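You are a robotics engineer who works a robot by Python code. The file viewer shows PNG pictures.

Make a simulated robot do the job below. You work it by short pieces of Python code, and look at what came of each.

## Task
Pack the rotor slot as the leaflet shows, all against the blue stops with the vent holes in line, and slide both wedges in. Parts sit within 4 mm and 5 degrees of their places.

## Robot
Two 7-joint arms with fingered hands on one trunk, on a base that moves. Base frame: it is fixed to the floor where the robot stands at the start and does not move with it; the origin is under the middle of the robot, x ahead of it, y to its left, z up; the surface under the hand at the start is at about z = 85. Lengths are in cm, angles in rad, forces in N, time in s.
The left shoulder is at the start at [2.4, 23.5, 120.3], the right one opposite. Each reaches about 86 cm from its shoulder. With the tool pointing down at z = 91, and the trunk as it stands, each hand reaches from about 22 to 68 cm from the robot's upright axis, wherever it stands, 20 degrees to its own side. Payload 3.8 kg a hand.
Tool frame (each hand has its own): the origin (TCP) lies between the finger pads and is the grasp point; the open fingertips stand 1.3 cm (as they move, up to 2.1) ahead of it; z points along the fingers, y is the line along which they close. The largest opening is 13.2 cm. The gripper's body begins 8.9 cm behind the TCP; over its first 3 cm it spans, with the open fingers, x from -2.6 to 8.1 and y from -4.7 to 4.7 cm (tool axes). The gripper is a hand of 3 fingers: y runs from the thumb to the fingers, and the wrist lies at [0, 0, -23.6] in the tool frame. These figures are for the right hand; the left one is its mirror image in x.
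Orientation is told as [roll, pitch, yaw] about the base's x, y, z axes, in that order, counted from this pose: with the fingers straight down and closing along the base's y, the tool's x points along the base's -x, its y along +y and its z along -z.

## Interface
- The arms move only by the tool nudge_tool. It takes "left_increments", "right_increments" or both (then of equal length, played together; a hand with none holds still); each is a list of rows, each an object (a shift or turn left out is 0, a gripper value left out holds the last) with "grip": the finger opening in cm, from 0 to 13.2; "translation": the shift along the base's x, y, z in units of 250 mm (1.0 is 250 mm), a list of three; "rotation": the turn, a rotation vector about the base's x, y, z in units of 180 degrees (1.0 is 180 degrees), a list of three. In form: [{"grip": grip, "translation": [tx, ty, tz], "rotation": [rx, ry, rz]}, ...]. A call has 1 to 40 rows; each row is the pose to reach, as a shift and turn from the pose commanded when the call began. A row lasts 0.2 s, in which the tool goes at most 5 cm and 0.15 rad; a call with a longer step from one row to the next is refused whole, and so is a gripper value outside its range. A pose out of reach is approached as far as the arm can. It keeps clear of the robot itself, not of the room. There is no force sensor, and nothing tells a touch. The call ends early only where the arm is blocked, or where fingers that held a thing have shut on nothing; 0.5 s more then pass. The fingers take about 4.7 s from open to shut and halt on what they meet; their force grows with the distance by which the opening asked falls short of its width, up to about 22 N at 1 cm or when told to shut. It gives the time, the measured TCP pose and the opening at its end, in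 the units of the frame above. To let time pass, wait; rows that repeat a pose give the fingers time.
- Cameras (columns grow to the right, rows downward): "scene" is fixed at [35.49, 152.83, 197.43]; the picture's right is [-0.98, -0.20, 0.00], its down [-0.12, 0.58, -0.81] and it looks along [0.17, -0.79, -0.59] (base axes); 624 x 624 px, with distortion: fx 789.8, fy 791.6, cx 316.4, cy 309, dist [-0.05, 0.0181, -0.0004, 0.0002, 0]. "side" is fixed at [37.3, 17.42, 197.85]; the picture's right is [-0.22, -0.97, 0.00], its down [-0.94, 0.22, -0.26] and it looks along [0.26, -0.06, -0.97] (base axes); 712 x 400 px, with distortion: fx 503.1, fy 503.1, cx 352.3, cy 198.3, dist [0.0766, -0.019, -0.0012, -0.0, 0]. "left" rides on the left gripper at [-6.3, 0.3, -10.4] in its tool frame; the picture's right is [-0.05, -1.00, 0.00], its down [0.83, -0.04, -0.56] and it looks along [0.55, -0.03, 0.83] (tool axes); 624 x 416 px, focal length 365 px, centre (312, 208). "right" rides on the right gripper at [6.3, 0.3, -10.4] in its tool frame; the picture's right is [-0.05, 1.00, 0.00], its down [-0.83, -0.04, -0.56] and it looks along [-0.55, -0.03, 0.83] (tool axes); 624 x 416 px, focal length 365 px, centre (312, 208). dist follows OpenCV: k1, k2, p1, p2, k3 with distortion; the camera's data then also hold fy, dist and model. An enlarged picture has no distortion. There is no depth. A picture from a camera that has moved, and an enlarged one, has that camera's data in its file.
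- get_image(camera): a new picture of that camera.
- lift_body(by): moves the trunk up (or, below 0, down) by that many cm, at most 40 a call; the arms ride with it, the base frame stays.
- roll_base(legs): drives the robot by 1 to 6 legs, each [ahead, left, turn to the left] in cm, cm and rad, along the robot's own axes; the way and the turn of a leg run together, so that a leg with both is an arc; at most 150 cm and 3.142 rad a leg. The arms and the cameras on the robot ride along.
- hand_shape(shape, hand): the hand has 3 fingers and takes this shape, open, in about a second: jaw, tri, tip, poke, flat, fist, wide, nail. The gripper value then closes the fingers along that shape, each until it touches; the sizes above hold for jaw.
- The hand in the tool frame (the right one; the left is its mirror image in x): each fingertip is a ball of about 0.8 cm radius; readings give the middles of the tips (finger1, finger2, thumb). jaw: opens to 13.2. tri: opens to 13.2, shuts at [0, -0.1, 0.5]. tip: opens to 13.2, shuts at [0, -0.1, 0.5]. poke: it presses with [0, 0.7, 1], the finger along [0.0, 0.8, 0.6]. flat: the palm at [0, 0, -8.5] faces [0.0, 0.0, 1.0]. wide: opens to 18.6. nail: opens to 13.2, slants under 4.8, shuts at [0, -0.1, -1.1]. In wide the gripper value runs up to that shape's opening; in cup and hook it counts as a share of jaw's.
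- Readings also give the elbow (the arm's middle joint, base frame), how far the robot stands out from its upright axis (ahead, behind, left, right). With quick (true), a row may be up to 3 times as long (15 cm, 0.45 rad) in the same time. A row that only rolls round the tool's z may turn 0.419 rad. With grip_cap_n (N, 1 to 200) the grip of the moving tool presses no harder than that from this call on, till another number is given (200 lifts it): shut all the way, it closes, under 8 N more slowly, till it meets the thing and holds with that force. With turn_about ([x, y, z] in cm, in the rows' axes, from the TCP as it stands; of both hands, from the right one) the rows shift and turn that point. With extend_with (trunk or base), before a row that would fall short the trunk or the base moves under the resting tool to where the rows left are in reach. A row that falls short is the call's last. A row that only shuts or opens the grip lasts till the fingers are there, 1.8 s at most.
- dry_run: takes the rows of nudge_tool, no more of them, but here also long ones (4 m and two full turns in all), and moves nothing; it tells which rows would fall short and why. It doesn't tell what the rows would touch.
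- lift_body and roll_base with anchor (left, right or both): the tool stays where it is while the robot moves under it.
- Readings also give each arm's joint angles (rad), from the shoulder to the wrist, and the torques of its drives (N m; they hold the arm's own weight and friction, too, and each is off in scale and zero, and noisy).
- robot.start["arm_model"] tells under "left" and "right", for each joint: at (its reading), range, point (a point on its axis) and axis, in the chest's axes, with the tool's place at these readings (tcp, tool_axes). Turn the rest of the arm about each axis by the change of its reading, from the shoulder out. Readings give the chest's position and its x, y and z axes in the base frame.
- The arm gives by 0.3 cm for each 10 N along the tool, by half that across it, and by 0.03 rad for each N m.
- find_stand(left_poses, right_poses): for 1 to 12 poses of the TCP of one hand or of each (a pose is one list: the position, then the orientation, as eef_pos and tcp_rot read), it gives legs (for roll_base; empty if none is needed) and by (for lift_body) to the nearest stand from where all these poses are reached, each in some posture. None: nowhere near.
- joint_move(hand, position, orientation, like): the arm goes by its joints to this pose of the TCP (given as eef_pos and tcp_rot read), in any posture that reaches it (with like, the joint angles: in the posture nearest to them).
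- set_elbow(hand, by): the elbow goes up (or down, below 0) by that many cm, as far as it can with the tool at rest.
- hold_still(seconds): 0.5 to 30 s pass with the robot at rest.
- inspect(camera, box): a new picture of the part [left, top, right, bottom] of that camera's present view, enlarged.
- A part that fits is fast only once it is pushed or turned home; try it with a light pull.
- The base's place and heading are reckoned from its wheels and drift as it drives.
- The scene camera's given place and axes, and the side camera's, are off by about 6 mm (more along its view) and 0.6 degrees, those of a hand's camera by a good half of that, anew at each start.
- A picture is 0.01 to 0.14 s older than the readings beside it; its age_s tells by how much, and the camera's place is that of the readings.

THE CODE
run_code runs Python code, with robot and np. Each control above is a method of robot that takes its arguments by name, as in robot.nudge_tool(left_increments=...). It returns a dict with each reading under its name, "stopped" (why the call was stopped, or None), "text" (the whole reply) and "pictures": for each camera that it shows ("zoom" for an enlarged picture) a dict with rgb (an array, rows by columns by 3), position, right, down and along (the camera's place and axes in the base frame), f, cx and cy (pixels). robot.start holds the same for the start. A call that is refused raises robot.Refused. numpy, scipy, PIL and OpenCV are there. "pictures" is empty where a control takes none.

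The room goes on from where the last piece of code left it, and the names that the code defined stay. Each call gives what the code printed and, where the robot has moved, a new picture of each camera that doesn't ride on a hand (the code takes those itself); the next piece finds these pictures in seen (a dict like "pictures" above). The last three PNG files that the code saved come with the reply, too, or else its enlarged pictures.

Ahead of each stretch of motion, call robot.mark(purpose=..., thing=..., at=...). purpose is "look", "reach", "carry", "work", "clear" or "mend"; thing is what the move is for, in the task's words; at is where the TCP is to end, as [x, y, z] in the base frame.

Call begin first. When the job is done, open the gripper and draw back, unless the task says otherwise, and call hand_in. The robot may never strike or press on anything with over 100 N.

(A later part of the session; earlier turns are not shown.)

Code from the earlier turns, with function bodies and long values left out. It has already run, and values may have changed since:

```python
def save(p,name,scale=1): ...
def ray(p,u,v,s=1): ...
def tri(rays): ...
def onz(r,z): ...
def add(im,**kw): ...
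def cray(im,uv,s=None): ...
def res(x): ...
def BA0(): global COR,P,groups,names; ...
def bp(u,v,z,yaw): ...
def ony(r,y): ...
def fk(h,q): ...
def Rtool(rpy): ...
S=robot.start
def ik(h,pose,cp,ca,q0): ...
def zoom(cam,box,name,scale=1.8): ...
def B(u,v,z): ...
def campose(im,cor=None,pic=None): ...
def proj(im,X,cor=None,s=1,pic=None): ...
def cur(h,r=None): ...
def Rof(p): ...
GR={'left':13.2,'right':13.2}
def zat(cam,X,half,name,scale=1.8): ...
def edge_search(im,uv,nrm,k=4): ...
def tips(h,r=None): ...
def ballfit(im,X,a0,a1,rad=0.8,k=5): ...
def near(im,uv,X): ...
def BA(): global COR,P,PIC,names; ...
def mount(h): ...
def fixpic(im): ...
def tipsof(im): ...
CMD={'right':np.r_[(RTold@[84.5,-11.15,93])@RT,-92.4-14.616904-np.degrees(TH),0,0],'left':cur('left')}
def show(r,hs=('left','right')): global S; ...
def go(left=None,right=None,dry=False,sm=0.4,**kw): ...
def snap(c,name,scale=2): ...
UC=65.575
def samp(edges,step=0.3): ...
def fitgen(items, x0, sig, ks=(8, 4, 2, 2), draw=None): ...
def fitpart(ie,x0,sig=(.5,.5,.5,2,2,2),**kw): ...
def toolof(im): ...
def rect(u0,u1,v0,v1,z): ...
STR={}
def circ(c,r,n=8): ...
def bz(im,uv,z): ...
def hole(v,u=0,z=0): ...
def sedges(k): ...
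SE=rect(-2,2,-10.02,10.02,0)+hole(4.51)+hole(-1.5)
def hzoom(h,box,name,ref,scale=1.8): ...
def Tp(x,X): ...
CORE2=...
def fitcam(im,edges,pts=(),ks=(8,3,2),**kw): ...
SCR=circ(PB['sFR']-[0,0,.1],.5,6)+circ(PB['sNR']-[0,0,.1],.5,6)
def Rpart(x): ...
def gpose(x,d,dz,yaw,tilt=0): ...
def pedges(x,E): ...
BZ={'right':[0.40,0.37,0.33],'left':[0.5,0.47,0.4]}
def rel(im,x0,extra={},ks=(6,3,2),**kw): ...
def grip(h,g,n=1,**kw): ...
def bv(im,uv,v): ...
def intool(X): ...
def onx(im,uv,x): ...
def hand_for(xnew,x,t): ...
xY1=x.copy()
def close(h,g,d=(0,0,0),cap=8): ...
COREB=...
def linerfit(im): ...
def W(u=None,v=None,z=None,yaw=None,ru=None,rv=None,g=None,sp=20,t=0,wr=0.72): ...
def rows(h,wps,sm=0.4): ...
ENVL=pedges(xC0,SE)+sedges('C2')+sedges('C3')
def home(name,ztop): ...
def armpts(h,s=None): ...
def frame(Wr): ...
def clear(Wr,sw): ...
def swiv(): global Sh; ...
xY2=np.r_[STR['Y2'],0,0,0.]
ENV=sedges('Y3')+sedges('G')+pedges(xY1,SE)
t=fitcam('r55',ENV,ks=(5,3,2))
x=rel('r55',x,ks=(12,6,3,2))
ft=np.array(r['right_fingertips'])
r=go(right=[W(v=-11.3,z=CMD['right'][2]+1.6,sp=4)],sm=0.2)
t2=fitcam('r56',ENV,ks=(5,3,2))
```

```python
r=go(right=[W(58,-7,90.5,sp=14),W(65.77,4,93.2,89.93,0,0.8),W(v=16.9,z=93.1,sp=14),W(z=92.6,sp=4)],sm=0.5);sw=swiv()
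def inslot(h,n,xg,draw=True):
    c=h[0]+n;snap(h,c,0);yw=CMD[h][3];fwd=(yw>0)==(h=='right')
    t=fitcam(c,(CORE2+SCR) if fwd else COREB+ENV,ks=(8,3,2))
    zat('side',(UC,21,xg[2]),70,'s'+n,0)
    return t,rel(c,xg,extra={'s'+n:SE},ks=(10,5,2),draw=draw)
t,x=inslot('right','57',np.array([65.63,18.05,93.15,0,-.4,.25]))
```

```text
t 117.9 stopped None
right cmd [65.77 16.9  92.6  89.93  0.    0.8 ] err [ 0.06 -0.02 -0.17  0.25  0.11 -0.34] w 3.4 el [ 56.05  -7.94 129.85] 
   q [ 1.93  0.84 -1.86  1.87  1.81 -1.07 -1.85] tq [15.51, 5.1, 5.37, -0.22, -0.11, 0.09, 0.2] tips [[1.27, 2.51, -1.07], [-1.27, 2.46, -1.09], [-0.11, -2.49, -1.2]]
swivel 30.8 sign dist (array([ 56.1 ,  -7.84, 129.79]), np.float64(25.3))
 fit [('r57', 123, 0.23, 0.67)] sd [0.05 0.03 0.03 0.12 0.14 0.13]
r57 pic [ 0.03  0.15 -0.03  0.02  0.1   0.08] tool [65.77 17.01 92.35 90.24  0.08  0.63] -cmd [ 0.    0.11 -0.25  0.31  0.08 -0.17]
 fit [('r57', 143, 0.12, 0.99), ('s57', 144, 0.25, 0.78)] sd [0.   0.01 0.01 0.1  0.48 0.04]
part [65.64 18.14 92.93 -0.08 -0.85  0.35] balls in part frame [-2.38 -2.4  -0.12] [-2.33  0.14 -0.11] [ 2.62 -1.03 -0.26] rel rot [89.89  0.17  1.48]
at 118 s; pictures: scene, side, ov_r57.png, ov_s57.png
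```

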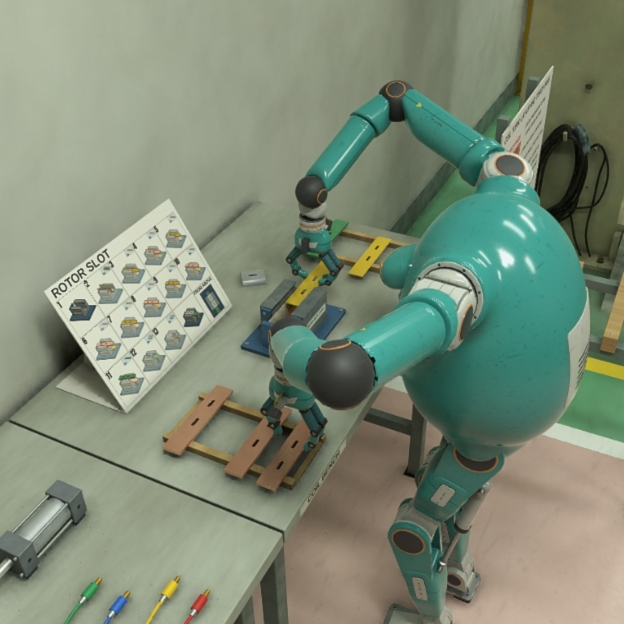

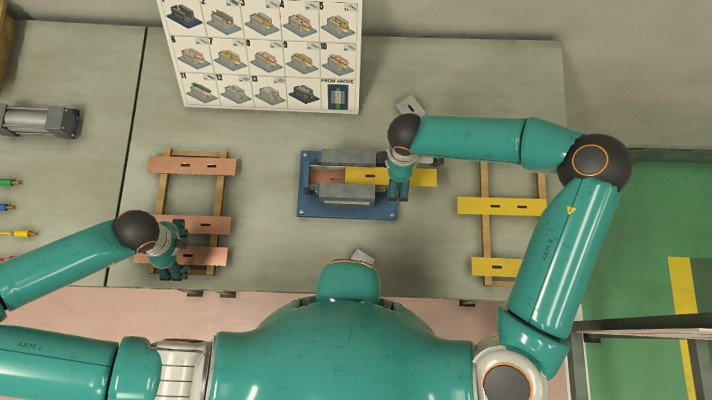

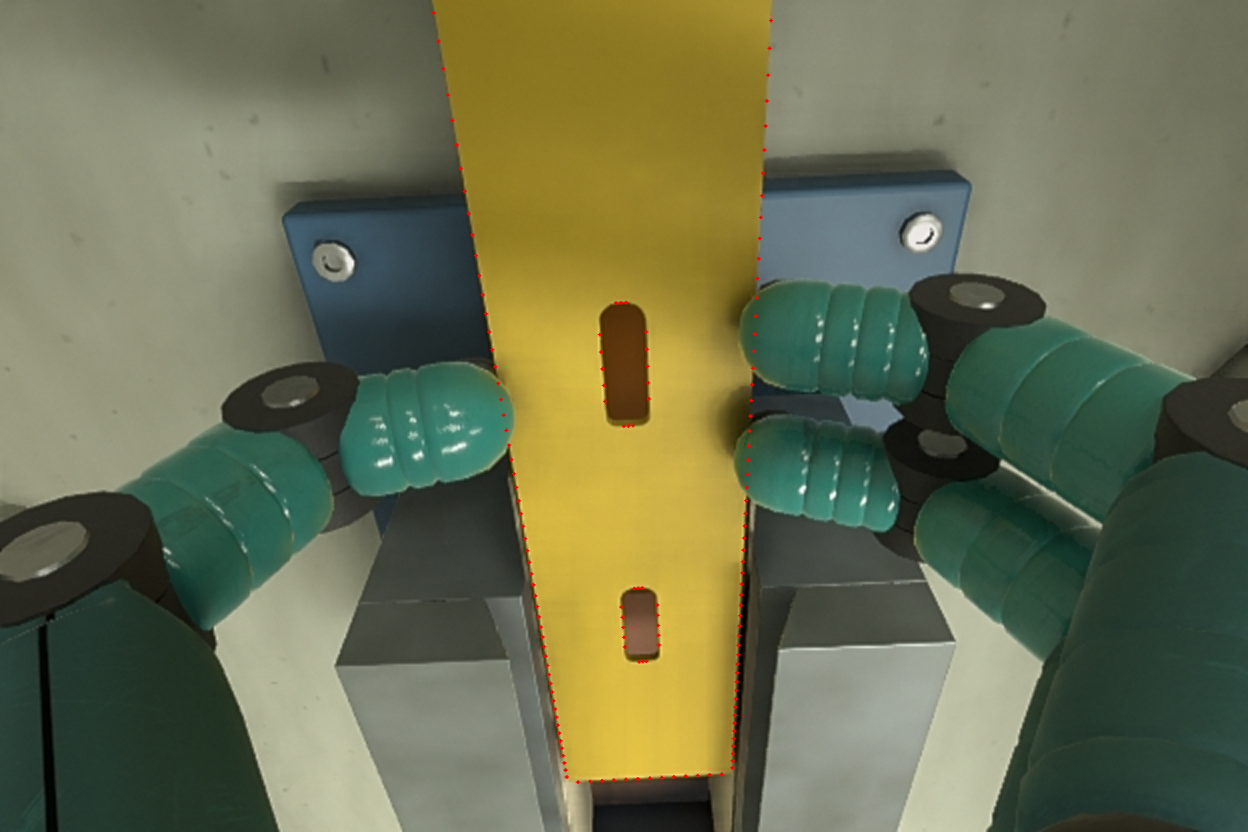

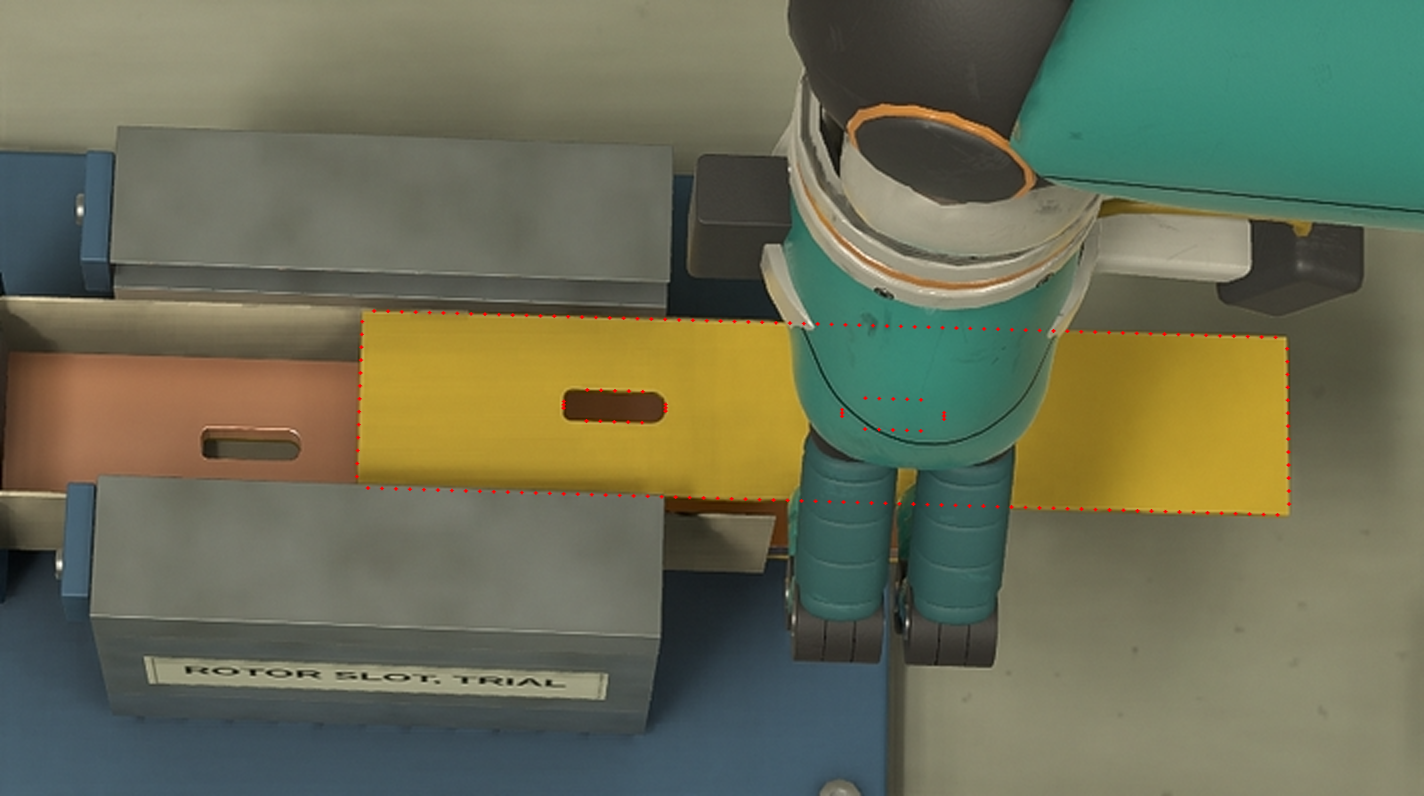

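```python
import inspect as _i
print(CMD,GR)
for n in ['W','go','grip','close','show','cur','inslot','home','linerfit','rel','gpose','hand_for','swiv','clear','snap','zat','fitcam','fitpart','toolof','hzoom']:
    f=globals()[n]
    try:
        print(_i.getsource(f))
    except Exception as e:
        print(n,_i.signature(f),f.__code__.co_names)
```

```text
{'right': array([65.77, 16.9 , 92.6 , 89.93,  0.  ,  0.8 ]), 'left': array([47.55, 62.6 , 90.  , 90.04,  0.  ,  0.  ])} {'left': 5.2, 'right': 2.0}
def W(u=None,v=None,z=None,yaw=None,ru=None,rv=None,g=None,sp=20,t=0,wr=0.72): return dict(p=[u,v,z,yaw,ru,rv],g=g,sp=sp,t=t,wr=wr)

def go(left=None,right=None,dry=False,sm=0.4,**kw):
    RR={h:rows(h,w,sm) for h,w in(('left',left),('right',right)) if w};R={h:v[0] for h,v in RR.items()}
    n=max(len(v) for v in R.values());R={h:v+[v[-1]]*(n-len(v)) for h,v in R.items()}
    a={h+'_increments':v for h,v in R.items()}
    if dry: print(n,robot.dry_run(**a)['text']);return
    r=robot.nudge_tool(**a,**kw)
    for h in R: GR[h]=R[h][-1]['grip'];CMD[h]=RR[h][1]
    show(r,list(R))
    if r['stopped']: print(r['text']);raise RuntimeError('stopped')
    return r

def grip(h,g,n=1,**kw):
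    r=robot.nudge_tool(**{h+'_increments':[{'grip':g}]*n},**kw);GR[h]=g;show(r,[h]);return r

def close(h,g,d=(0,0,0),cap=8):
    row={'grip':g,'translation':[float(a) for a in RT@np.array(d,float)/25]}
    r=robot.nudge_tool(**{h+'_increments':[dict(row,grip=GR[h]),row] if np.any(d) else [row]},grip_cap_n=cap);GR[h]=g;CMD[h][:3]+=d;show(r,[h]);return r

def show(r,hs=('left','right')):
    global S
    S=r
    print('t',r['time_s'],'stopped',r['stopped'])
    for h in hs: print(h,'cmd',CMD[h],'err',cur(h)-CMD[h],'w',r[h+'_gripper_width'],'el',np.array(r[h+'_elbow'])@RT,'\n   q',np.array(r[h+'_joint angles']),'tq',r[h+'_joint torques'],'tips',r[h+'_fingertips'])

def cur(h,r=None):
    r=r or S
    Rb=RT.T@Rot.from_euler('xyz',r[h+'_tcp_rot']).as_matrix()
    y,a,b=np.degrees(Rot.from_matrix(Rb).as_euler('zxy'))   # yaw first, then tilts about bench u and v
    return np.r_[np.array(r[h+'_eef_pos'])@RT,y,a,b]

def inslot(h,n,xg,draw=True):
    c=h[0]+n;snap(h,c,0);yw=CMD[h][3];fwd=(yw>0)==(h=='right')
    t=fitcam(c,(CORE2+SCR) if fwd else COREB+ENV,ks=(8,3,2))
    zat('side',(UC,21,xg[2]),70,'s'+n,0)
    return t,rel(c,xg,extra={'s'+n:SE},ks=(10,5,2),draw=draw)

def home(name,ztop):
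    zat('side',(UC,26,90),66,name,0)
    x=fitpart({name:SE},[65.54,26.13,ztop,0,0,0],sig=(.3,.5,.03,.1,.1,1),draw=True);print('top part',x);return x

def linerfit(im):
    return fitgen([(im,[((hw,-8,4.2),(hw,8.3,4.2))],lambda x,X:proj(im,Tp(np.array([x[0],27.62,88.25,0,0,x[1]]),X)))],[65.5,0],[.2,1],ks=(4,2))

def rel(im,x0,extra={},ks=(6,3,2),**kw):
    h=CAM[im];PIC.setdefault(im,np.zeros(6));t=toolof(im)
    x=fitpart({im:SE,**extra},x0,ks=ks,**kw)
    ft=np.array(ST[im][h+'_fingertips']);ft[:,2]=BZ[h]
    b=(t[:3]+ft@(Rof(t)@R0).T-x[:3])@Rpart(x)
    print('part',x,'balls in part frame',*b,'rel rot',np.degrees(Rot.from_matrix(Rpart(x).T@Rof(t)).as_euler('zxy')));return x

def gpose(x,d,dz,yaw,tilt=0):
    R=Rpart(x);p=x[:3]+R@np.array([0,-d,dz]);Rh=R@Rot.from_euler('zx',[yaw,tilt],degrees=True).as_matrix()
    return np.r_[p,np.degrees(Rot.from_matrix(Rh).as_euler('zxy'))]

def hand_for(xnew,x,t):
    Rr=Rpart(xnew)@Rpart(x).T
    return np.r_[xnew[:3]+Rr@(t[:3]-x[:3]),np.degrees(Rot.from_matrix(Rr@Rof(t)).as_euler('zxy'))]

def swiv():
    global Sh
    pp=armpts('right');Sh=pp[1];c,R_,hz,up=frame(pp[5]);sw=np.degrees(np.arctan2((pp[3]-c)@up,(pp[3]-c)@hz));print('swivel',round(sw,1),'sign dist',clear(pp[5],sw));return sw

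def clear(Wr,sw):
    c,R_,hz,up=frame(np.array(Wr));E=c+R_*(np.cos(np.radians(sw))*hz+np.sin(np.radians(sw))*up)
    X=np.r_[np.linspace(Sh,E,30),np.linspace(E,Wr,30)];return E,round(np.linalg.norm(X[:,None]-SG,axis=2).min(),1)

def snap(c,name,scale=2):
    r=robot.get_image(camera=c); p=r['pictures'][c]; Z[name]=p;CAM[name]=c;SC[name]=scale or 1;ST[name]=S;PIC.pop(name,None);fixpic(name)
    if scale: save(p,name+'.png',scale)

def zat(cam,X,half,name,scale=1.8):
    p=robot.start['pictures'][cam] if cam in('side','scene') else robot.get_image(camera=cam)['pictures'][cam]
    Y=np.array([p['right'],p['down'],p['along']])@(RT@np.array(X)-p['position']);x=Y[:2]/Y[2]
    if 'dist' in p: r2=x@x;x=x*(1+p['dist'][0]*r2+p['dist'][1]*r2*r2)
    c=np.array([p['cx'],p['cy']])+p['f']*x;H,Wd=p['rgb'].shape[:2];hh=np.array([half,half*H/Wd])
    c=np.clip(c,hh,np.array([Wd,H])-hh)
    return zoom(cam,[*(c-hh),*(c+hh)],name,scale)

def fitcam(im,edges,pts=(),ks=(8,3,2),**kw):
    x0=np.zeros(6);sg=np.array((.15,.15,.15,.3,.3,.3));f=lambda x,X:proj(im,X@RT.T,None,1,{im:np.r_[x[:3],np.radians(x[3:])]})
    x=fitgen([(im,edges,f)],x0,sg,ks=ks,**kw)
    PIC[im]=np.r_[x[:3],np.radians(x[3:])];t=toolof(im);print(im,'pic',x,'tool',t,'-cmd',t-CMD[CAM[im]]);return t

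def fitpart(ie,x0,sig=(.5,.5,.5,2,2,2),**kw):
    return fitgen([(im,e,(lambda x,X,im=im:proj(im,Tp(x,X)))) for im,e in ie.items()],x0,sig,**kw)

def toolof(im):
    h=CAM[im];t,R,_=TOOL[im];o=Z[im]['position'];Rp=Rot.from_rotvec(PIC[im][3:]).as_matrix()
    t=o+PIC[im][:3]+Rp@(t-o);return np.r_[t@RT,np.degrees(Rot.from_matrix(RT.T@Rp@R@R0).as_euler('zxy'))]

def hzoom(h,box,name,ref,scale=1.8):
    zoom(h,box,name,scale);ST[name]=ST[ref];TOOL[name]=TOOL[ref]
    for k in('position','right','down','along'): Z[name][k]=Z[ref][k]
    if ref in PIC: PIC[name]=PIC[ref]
at 118 s; pictures: none, as the robot has not moved
```

```python
snap('right','r80',1.6);zat('side',(UC,22,90),110,'s80',1.5);snap('scene','sc80',1.5)
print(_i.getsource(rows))
```

```text
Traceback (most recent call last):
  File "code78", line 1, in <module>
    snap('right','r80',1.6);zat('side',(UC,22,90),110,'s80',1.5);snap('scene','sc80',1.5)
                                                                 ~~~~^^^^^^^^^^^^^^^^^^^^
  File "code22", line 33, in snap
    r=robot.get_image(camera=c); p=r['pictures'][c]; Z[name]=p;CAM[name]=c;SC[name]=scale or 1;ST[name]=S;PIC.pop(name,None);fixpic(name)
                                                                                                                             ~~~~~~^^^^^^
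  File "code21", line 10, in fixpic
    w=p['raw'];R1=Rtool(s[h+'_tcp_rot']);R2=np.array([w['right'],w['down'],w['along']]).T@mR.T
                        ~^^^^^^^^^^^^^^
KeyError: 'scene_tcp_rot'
at 118 s; pictures: r80.png, s80.png
```

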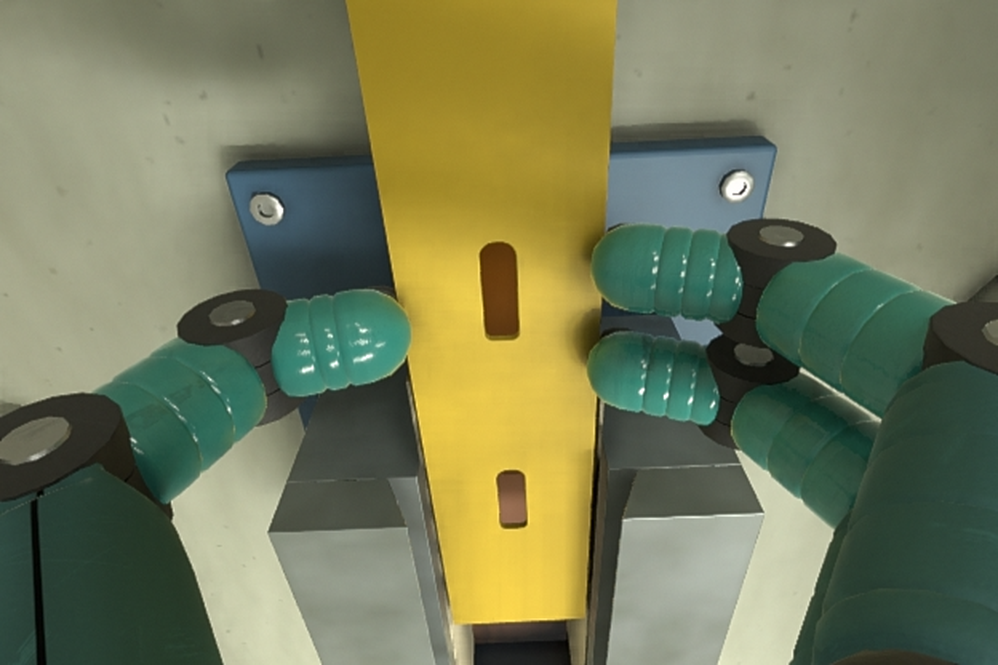

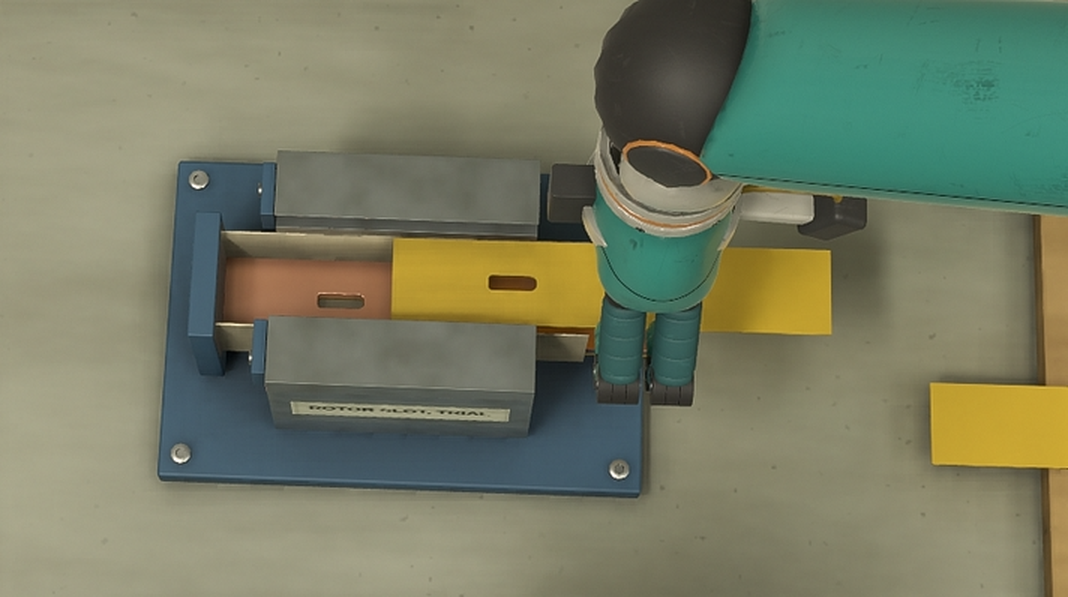

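```python
print(linerfit('s80'))
snap('left','l80',0)
tl=fitcam('l80',ENVL,ks=(8,3,2))
xC3=rel('l80',[47.55,63.68,87.26,0,0,0],sig=(.1,.1,.03,.1,.1,.5),draw=True)
print(BZ, gpose(xC3,1.1,-0.08,90))
show(S)
```

```text
fit [('s80', 54, 0.18, 1.0)] sd [0.01 0.14]
[65.58  0.02]
 fit [('l80', 230, 0.19, 0.94)] sd [0.03 0.04 0.02 0.12 0.12 0.06]
l80 pic [-0.1   0.12 -0.12  0.11  0.07  0.02] tool [47.52 62.49 89.95 89.92  0.09  0.11] -cmd [-0.03 -0.11 -0.05 -0.12  0.09  0.11]
 fit [('l80', 127, 0.13, 0.98)] sd [0.   0.02 0.02 0.09 0.1  0.07]
part [47.55 63.65 87.24  0.03 -0.   -0.04] balls in part frame [-3.38  0.01  2.21] [-3.41 -2.42  2.24] [ 3.45 -1.11  2.3 ] rel rot [89.96  0.06  0.11]
{'right': [-0.4, -0.4, -0.38], 'left': [0.5, 0.47, 0.4]} [47.55 62.55 87.16 89.96  0.03 -0.  ]
t 117.9 stopped None
left cmd [47.55 62.6  90.   90.04  0.    0.  ] err [ 0.14 -0.29 -0.01 -0.21 -0.06 -0.06] w 5.12 el [ 28.87  81.68 126.92] 
   q [ 0.14  1.89 -0.35  2.48 -1.64  1.11  0.91] tq [3.02, 10.79, 3.68, 1.45, -0.06, -0.15, 0.04] tips [[-1.16, 3.35, 0.46], [1.27, 3.38, 0.46], [-0.04, -3.48, 0.43]]
right cmd [65.77 16.9  92.6  89.93  0.    0.8 ] err [ 0.06 -0.02 -0.17  0.25  0.11 -0.34] w 3.4 el [ 56.05  -7.94 129.85] 
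   q [ 1.93  0.84 -1.86  1.87  1.81 -1.07 -1.85] tq [15.51, 5.1, 5.37, -0.22, -0.11, 0.09, 0.2] tips [[1.27, 2.51, -1.07], [-1.27, 2.46, -1.09], [-0.11, -2.49, -1.2]]
at 118 s; pictures: ov_l80.png
```

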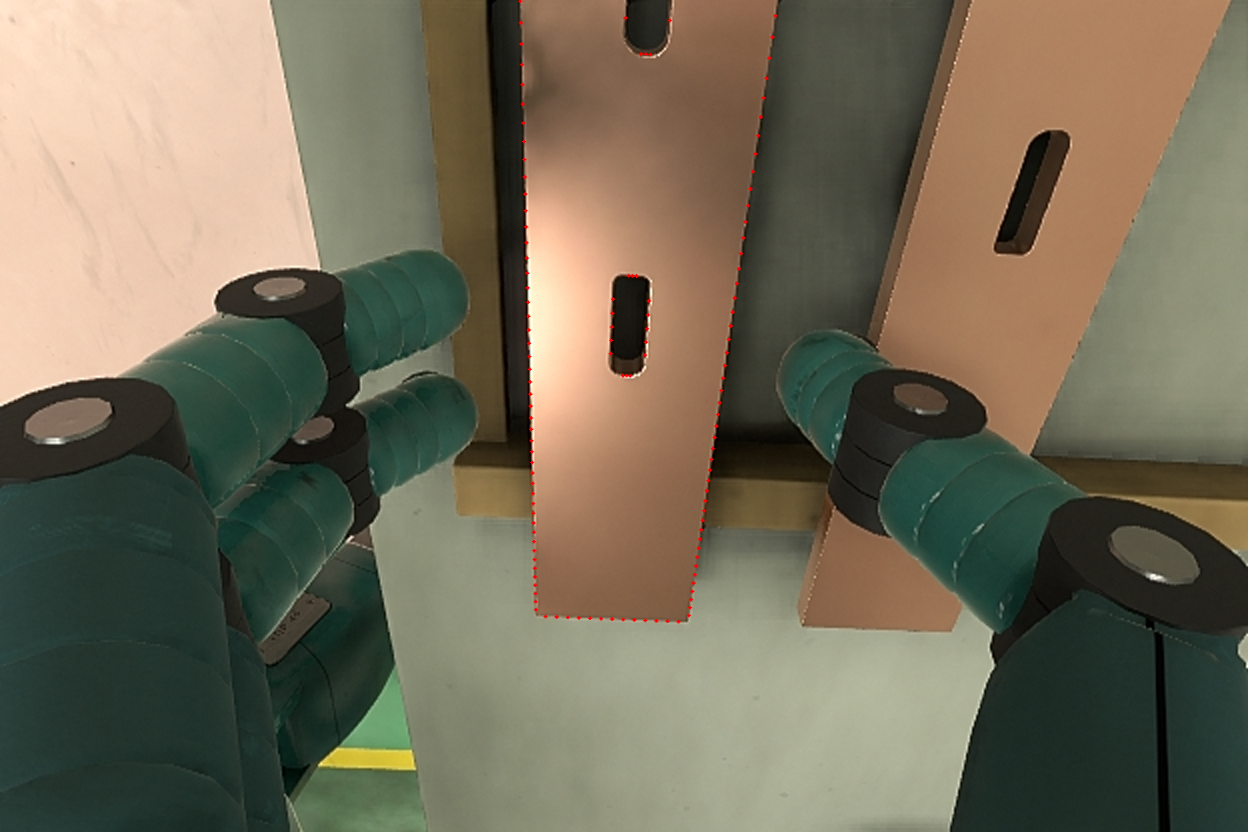

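```python
zat('scene',(47,63,86),45,'c80',1.5);zat('side',(47,63,86),80,'s80b',1.5)
for z in(85,85.4,86.58): print(z,[bz('l80',np.array(p)/2,z) for p in[(422,2),(488,2),(505,440),(456,462),(456,515)]])
```

```text
85 [array([43.49, 67.42, 85.  ]), array([44.69, 67.48, 85.  ]), array([44.6 , 57.63, 85.  ]), array([43.29, 56.85, 85.  ]), array([43.14, 55.  , 85.  ])]
85.4 [array([43.58, 67.45, 85.4 ]), array([44.76, 67.51, 85.4 ]), array([44.67, 57.92, 85.4 ]), array([43.39, 57.16, 85.4 ]), array([43.25, 55.36, 85.4 ])]
86.58 [array([43.87, 67.55, 86.58]), array([44.95, 67.6 , 86.58]), array([44.87, 58.77, 86.58]), array([43.69, 58.07, 86.58]), array([43.56, 56.41, 86.58])]
at 118 s; pictures: c80.png, s80b.png
```

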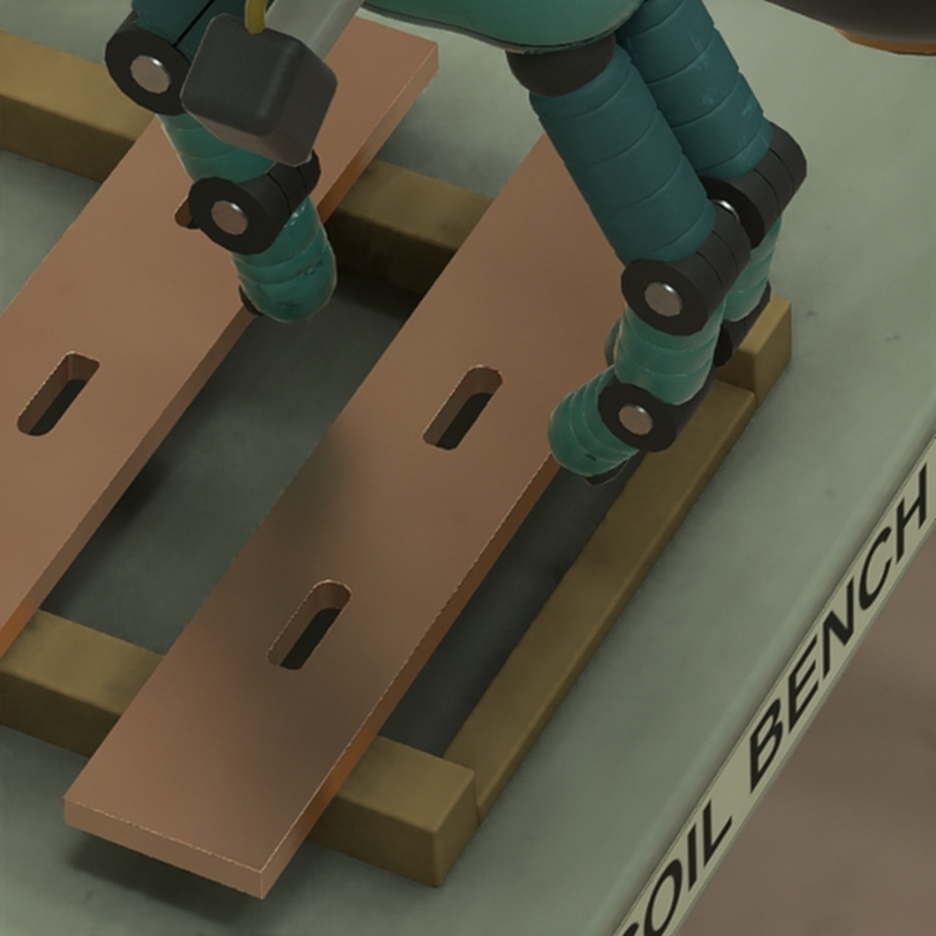

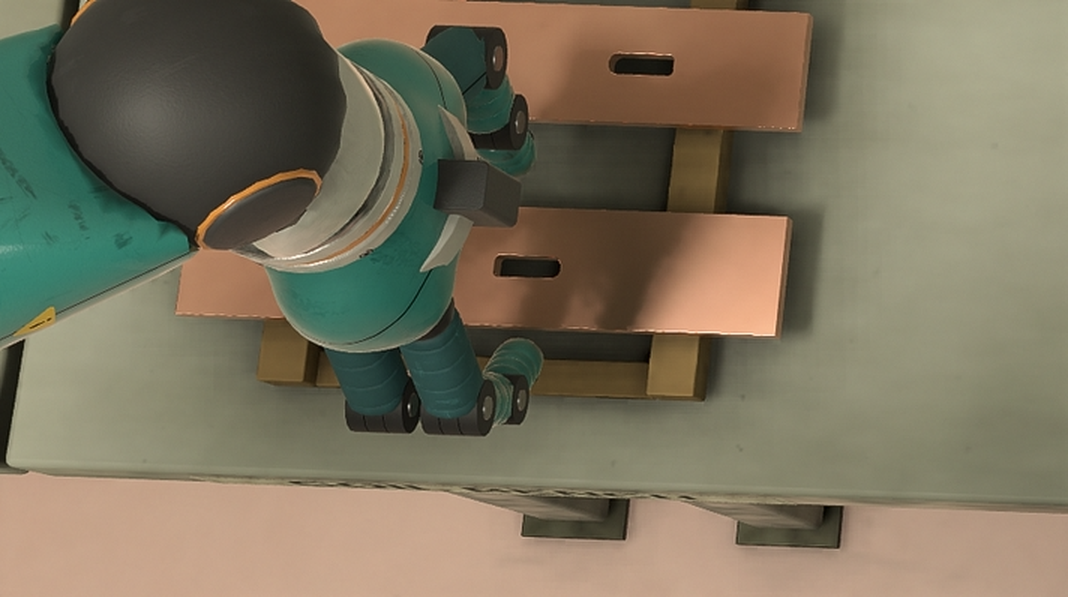

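```python
robot.mark(purpose='carry',thing='yellow insulation strip 2',at=B(65.74,16.9,89.3))
go(right=[W(65.73,16.9,89.3,89.7,0,1.0,sp=4)])
t,x=inslot('right','81',[65.6,18.14,89.62,0,-.5,0.1])
```

```text
t 119.8 stopped None
right cmd [65.73 16.9  89.3  89.7   0.    1.  ] err [-0.09  0.   -0.1   0.08  0.06 -0.14] w 3.39 el [ 56.83  -7.35 127.65] 
   q [ 1.87  0.81 -1.88  1.85  1.75 -1.03 -1.83] tq [16.46, 4.86, 5.35, 0.17, -0.01, 0.01, 0.21] tips [[1.27, 2.51, -1.07], [-1.27, 2.46, -1.09], [-0.11, -2.49, -1.2]]
 fit [('r81', 31, 0.62, 0.58)] sd [0.08 0.07 0.05 0.27 0.24 0.16]
r81 pic [ 0.01  0.06 -0.04  0.03  0.01  0.03] tool [65.69 17.04 89.13 89.91  0.06  0.94] -cmd [-0.04  0.14 -0.17  0.21  0.06 -0.06]
 fit [('r81', 146, 0.16, 0.96), ('s81', 115, 0.24, 0.95)] sd [0.   0.01 0.01 0.11 0.56 0.04]
part [65.56 18.2  89.67 -0.16 -0.82  0.03] balls in part frame [-2.38 -2.42 -0.07] [-2.33  0.12 -0.06] [ 2.62 -1.05 -0.24] rel rot [89.88  0.23  1.77]
at 120 s; pictures: scene, side, ov_r81.png, ov_s81.png
```

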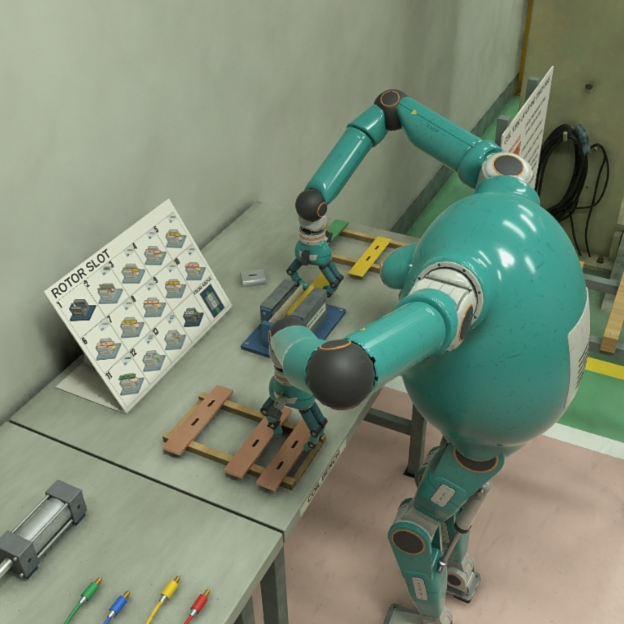

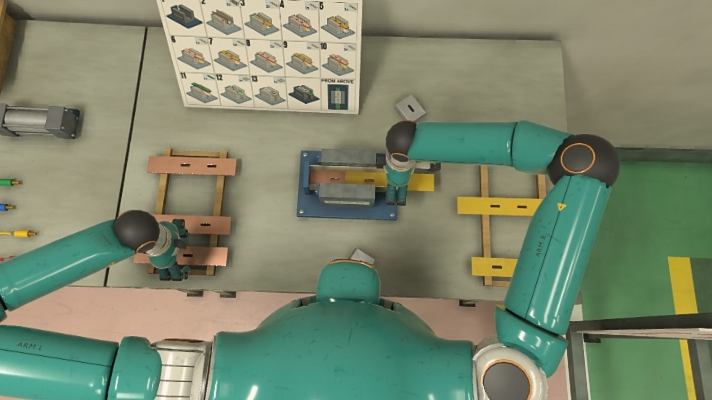

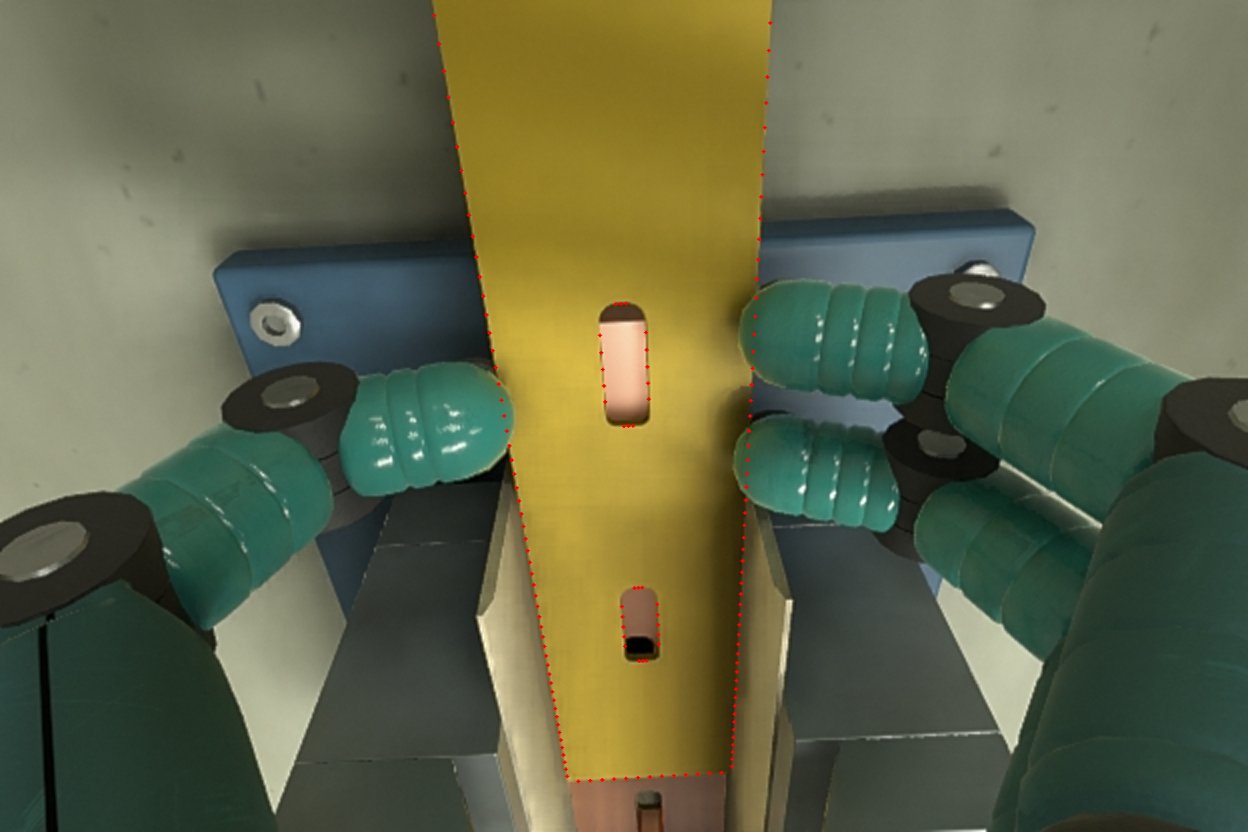

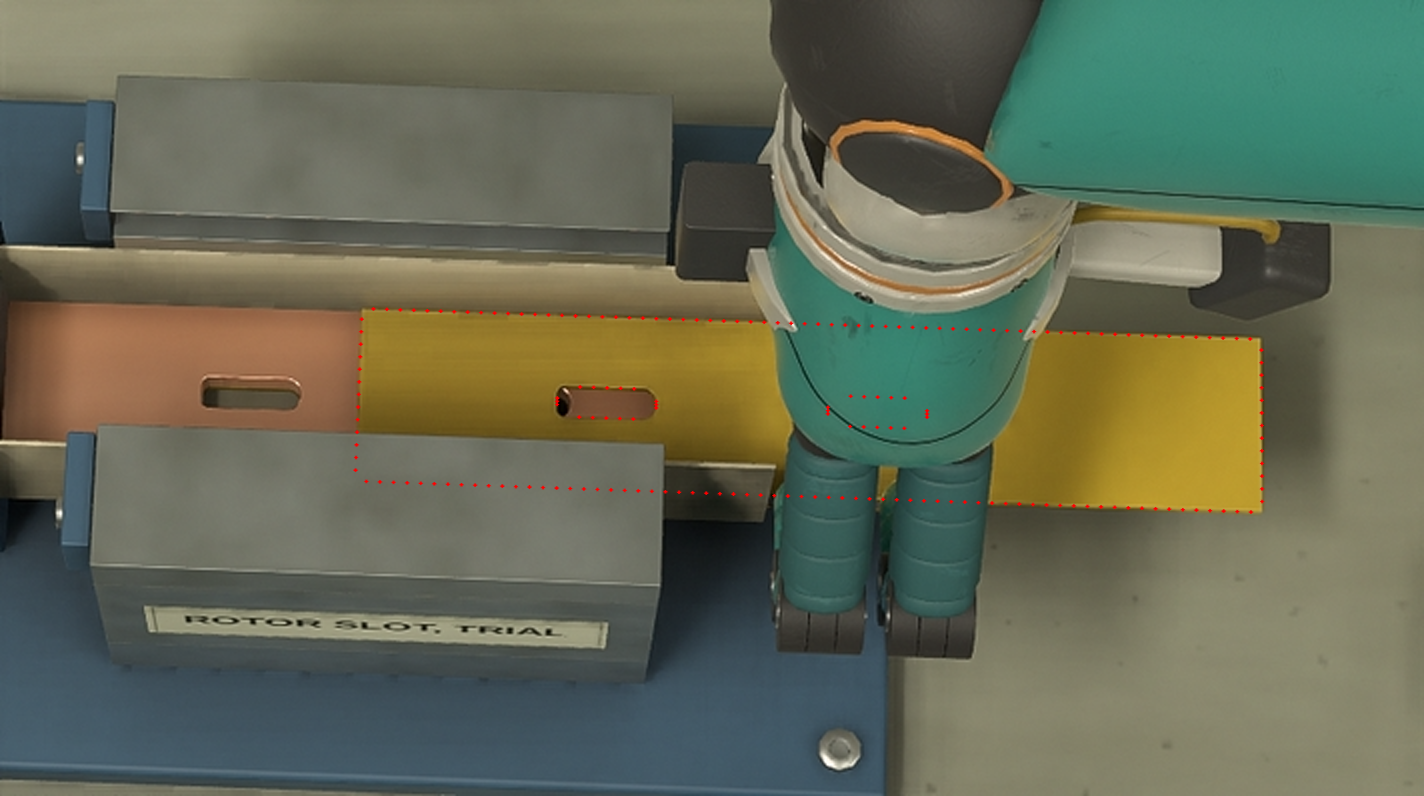

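```python
r=robot.nudge_tool(right_increments=[{'grip':2.0,'translation':[0,0,-.1/25]},{'grip':4.8,'translation':[0,0,-.1/25]}]);GR['right']=4.8;CMD['right'][2]-=.1;show(r,['right'])
robot.mark(purpose='reach',thing='rear end of yellow strip 2',at=B(68.6,5.2,88.5))
go(right=[W(65.73,14.5,90.6,90,0,0,sp=10),W(68.0,5.6,90.6),W(68.6,4.9,88.5,sp=8)])
t,x=inslot('right','82',[65.56,18.2,89.47,0,0,0.]);swiv()
```

```text
t 121.1 stopped None
right cmd [65.73 16.9  89.2  89.7   0.    1.  ] err [-0.07 -0.    0.03  0.08  0.06 -0.26] w 4.87 el [ 56.83  -7.35 127.65] 
   q [ 1.87  0.81 -1.88  1.85  1.75 -1.03 -1.83] tq [15.96, 5.25, 5.14, 0.23, 0.02, 0.05, 0.24] tips [[1.18, 3.13, -1.1], [-1.2, 3.14, -1.02], [-0.05, -3.3, -1.22]]
t 123.0 stopped None
right cmd [68.6  4.9 88.5 90.   0.   0. ] err [ 0.05 -0.14 -0.14 -0.11 -0.17  0.11] w 4.83 el [ 53.1  -15.15 127.78] 
   q [ 1.81  1.07 -1.94  1.83  1.74 -1.01 -2.13] tq [15.52, 3.79, 5.24, -0.03, -0.13, 0.06, 0.21] tips [[1.18, 3.13, -1.1], [-1.2, 3.14, -1.02], [-0.05, -3.3, -1.22]]
 fit [('r82', 34, 0.28, 0.68)] sd [0.1  0.08 0.08 0.23 0.17 0.2 ]
r82 pic [ 0.01  0.04 -0.    0.03 -0.03  0.01] tool [68.7   4.84 88.31 89.96 -0.15  0.13] -cmd [ 0.1  -0.06 -0.19 -0.04 -0.15  0.13]
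 fit [('r82', 83, 0.2, 0.99), ('s82', 159, 0.14, 0.98)] sd [0.01 0.01 0.02 0.15 0.4  0.06]
part [65.62 18.2  89.43  0.02 -0.44  0.12] balls in part frame [ -0.08 -14.54  -0.71] [ -0.09 -12.16  -0.72] [  6.35 -13.33  -0.8 ] rel rot [89.84 -0.17  0.56]
swivel 31.9 sign dist (array([ 52.83, -15.28, 127.53]), np.float64(20.2))
at 123 s; pictures: scene, side, ov_r82.png, ov_s82.png
```

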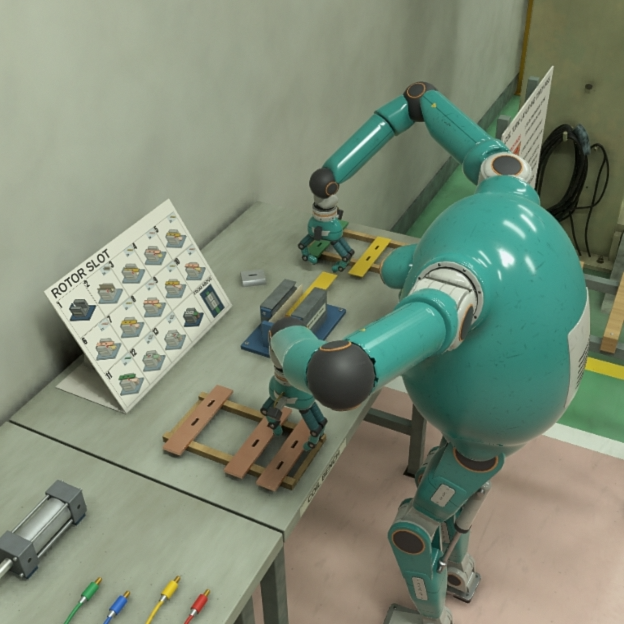

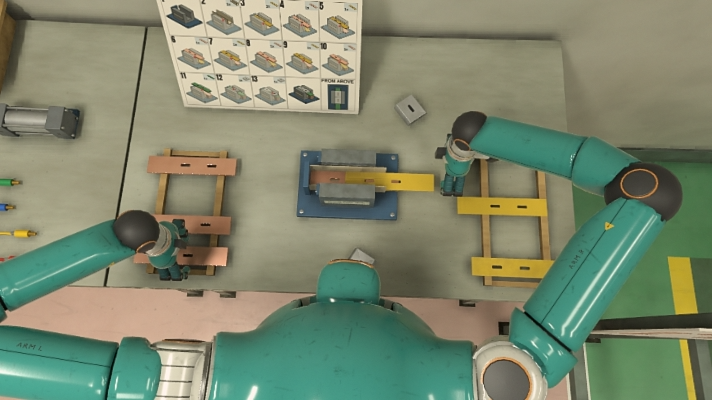

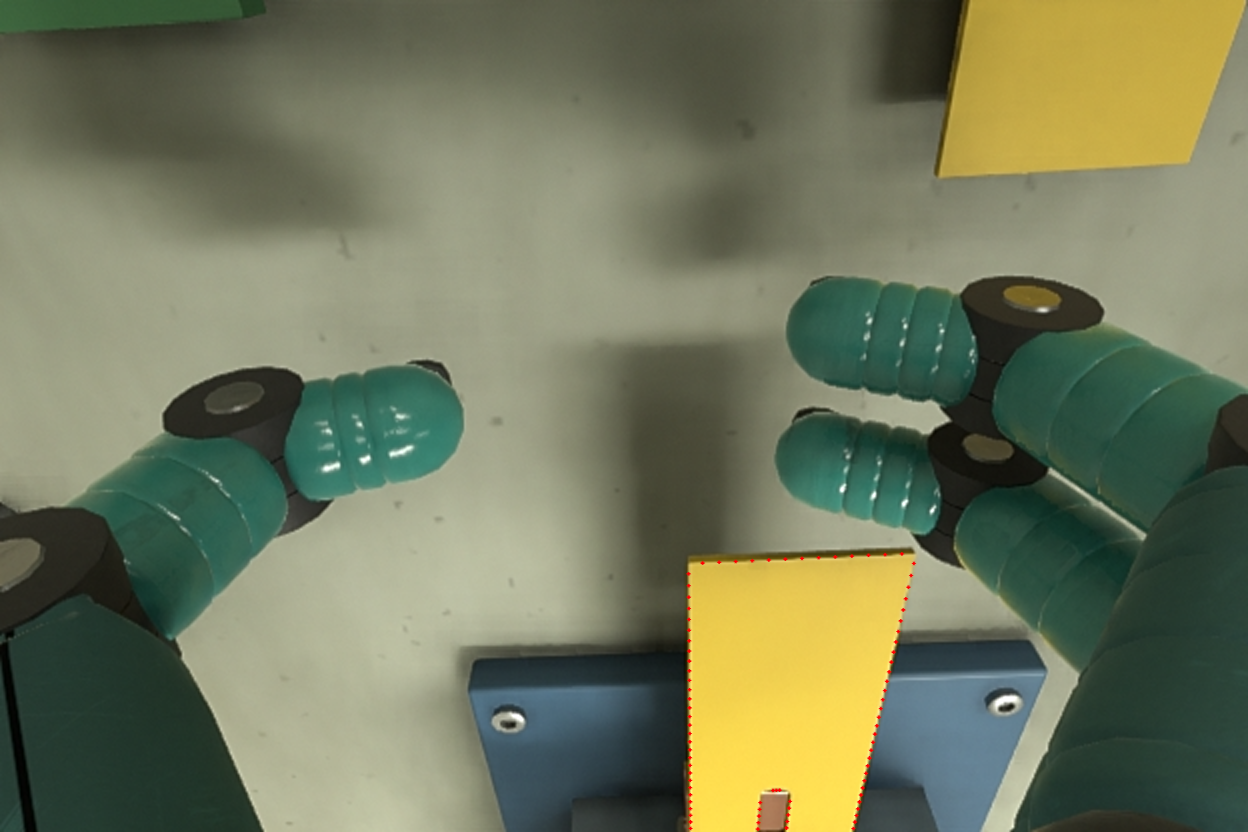

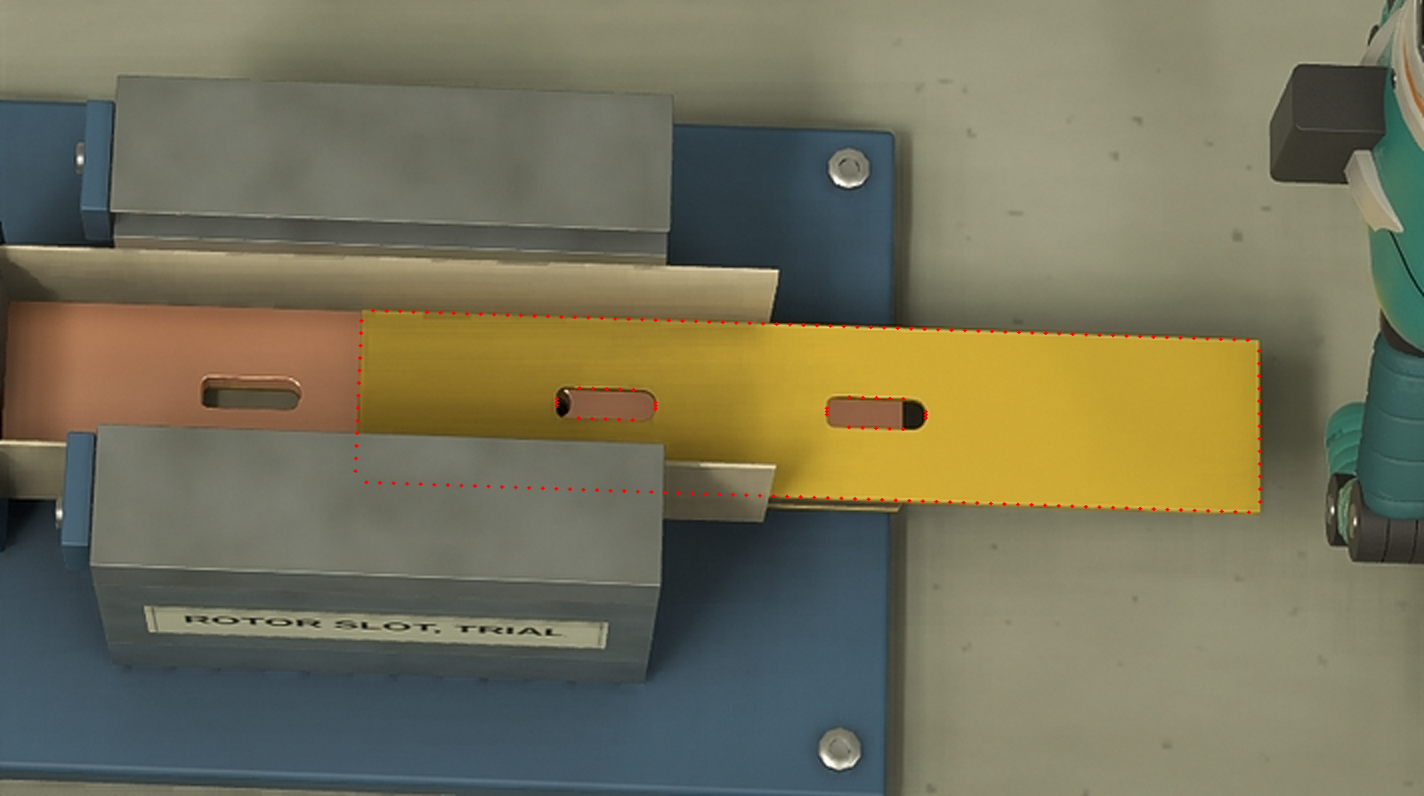

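```python
robot.mark(purpose='work',thing='push yellow strip 2 against the blue stop',at=B(68.45,14.35,88.48))
go(right=[W(68.45,13.3,88.48,sp=7),W(v=14.35,sp=2.5)])
x=home('s83',89.47)
```

```text
t 125.5 stopped None
right cmd [68.45 14.35 88.48 90.    0.    0.  ] err [-0.06 -0.23 -0.13 -0.11 -0.23  0.12] w 4.85 el [ 56.14  -9.01 127.1 ] 
   q [ 1.84  0.84 -1.9   1.78  1.76 -1.02 -1.94] tq [16.83, 4.59, 6.2, 0.35, 0.2, 0.47, 0.25] tips [[1.18, 3.13, -1.1], [-1.2, 3.14, -1.02], [-0.05, -3.3, -1.22]]
 fit [('s83', 133, 0.19, 0.94)] sd [0.01 0.01 0.03 0.1  0.1  0.07]
top part [65.61 26.15 89.47 -0.   -0.01  0.08]
at 126 s; pictures: scene, side, ov_s83.png
```

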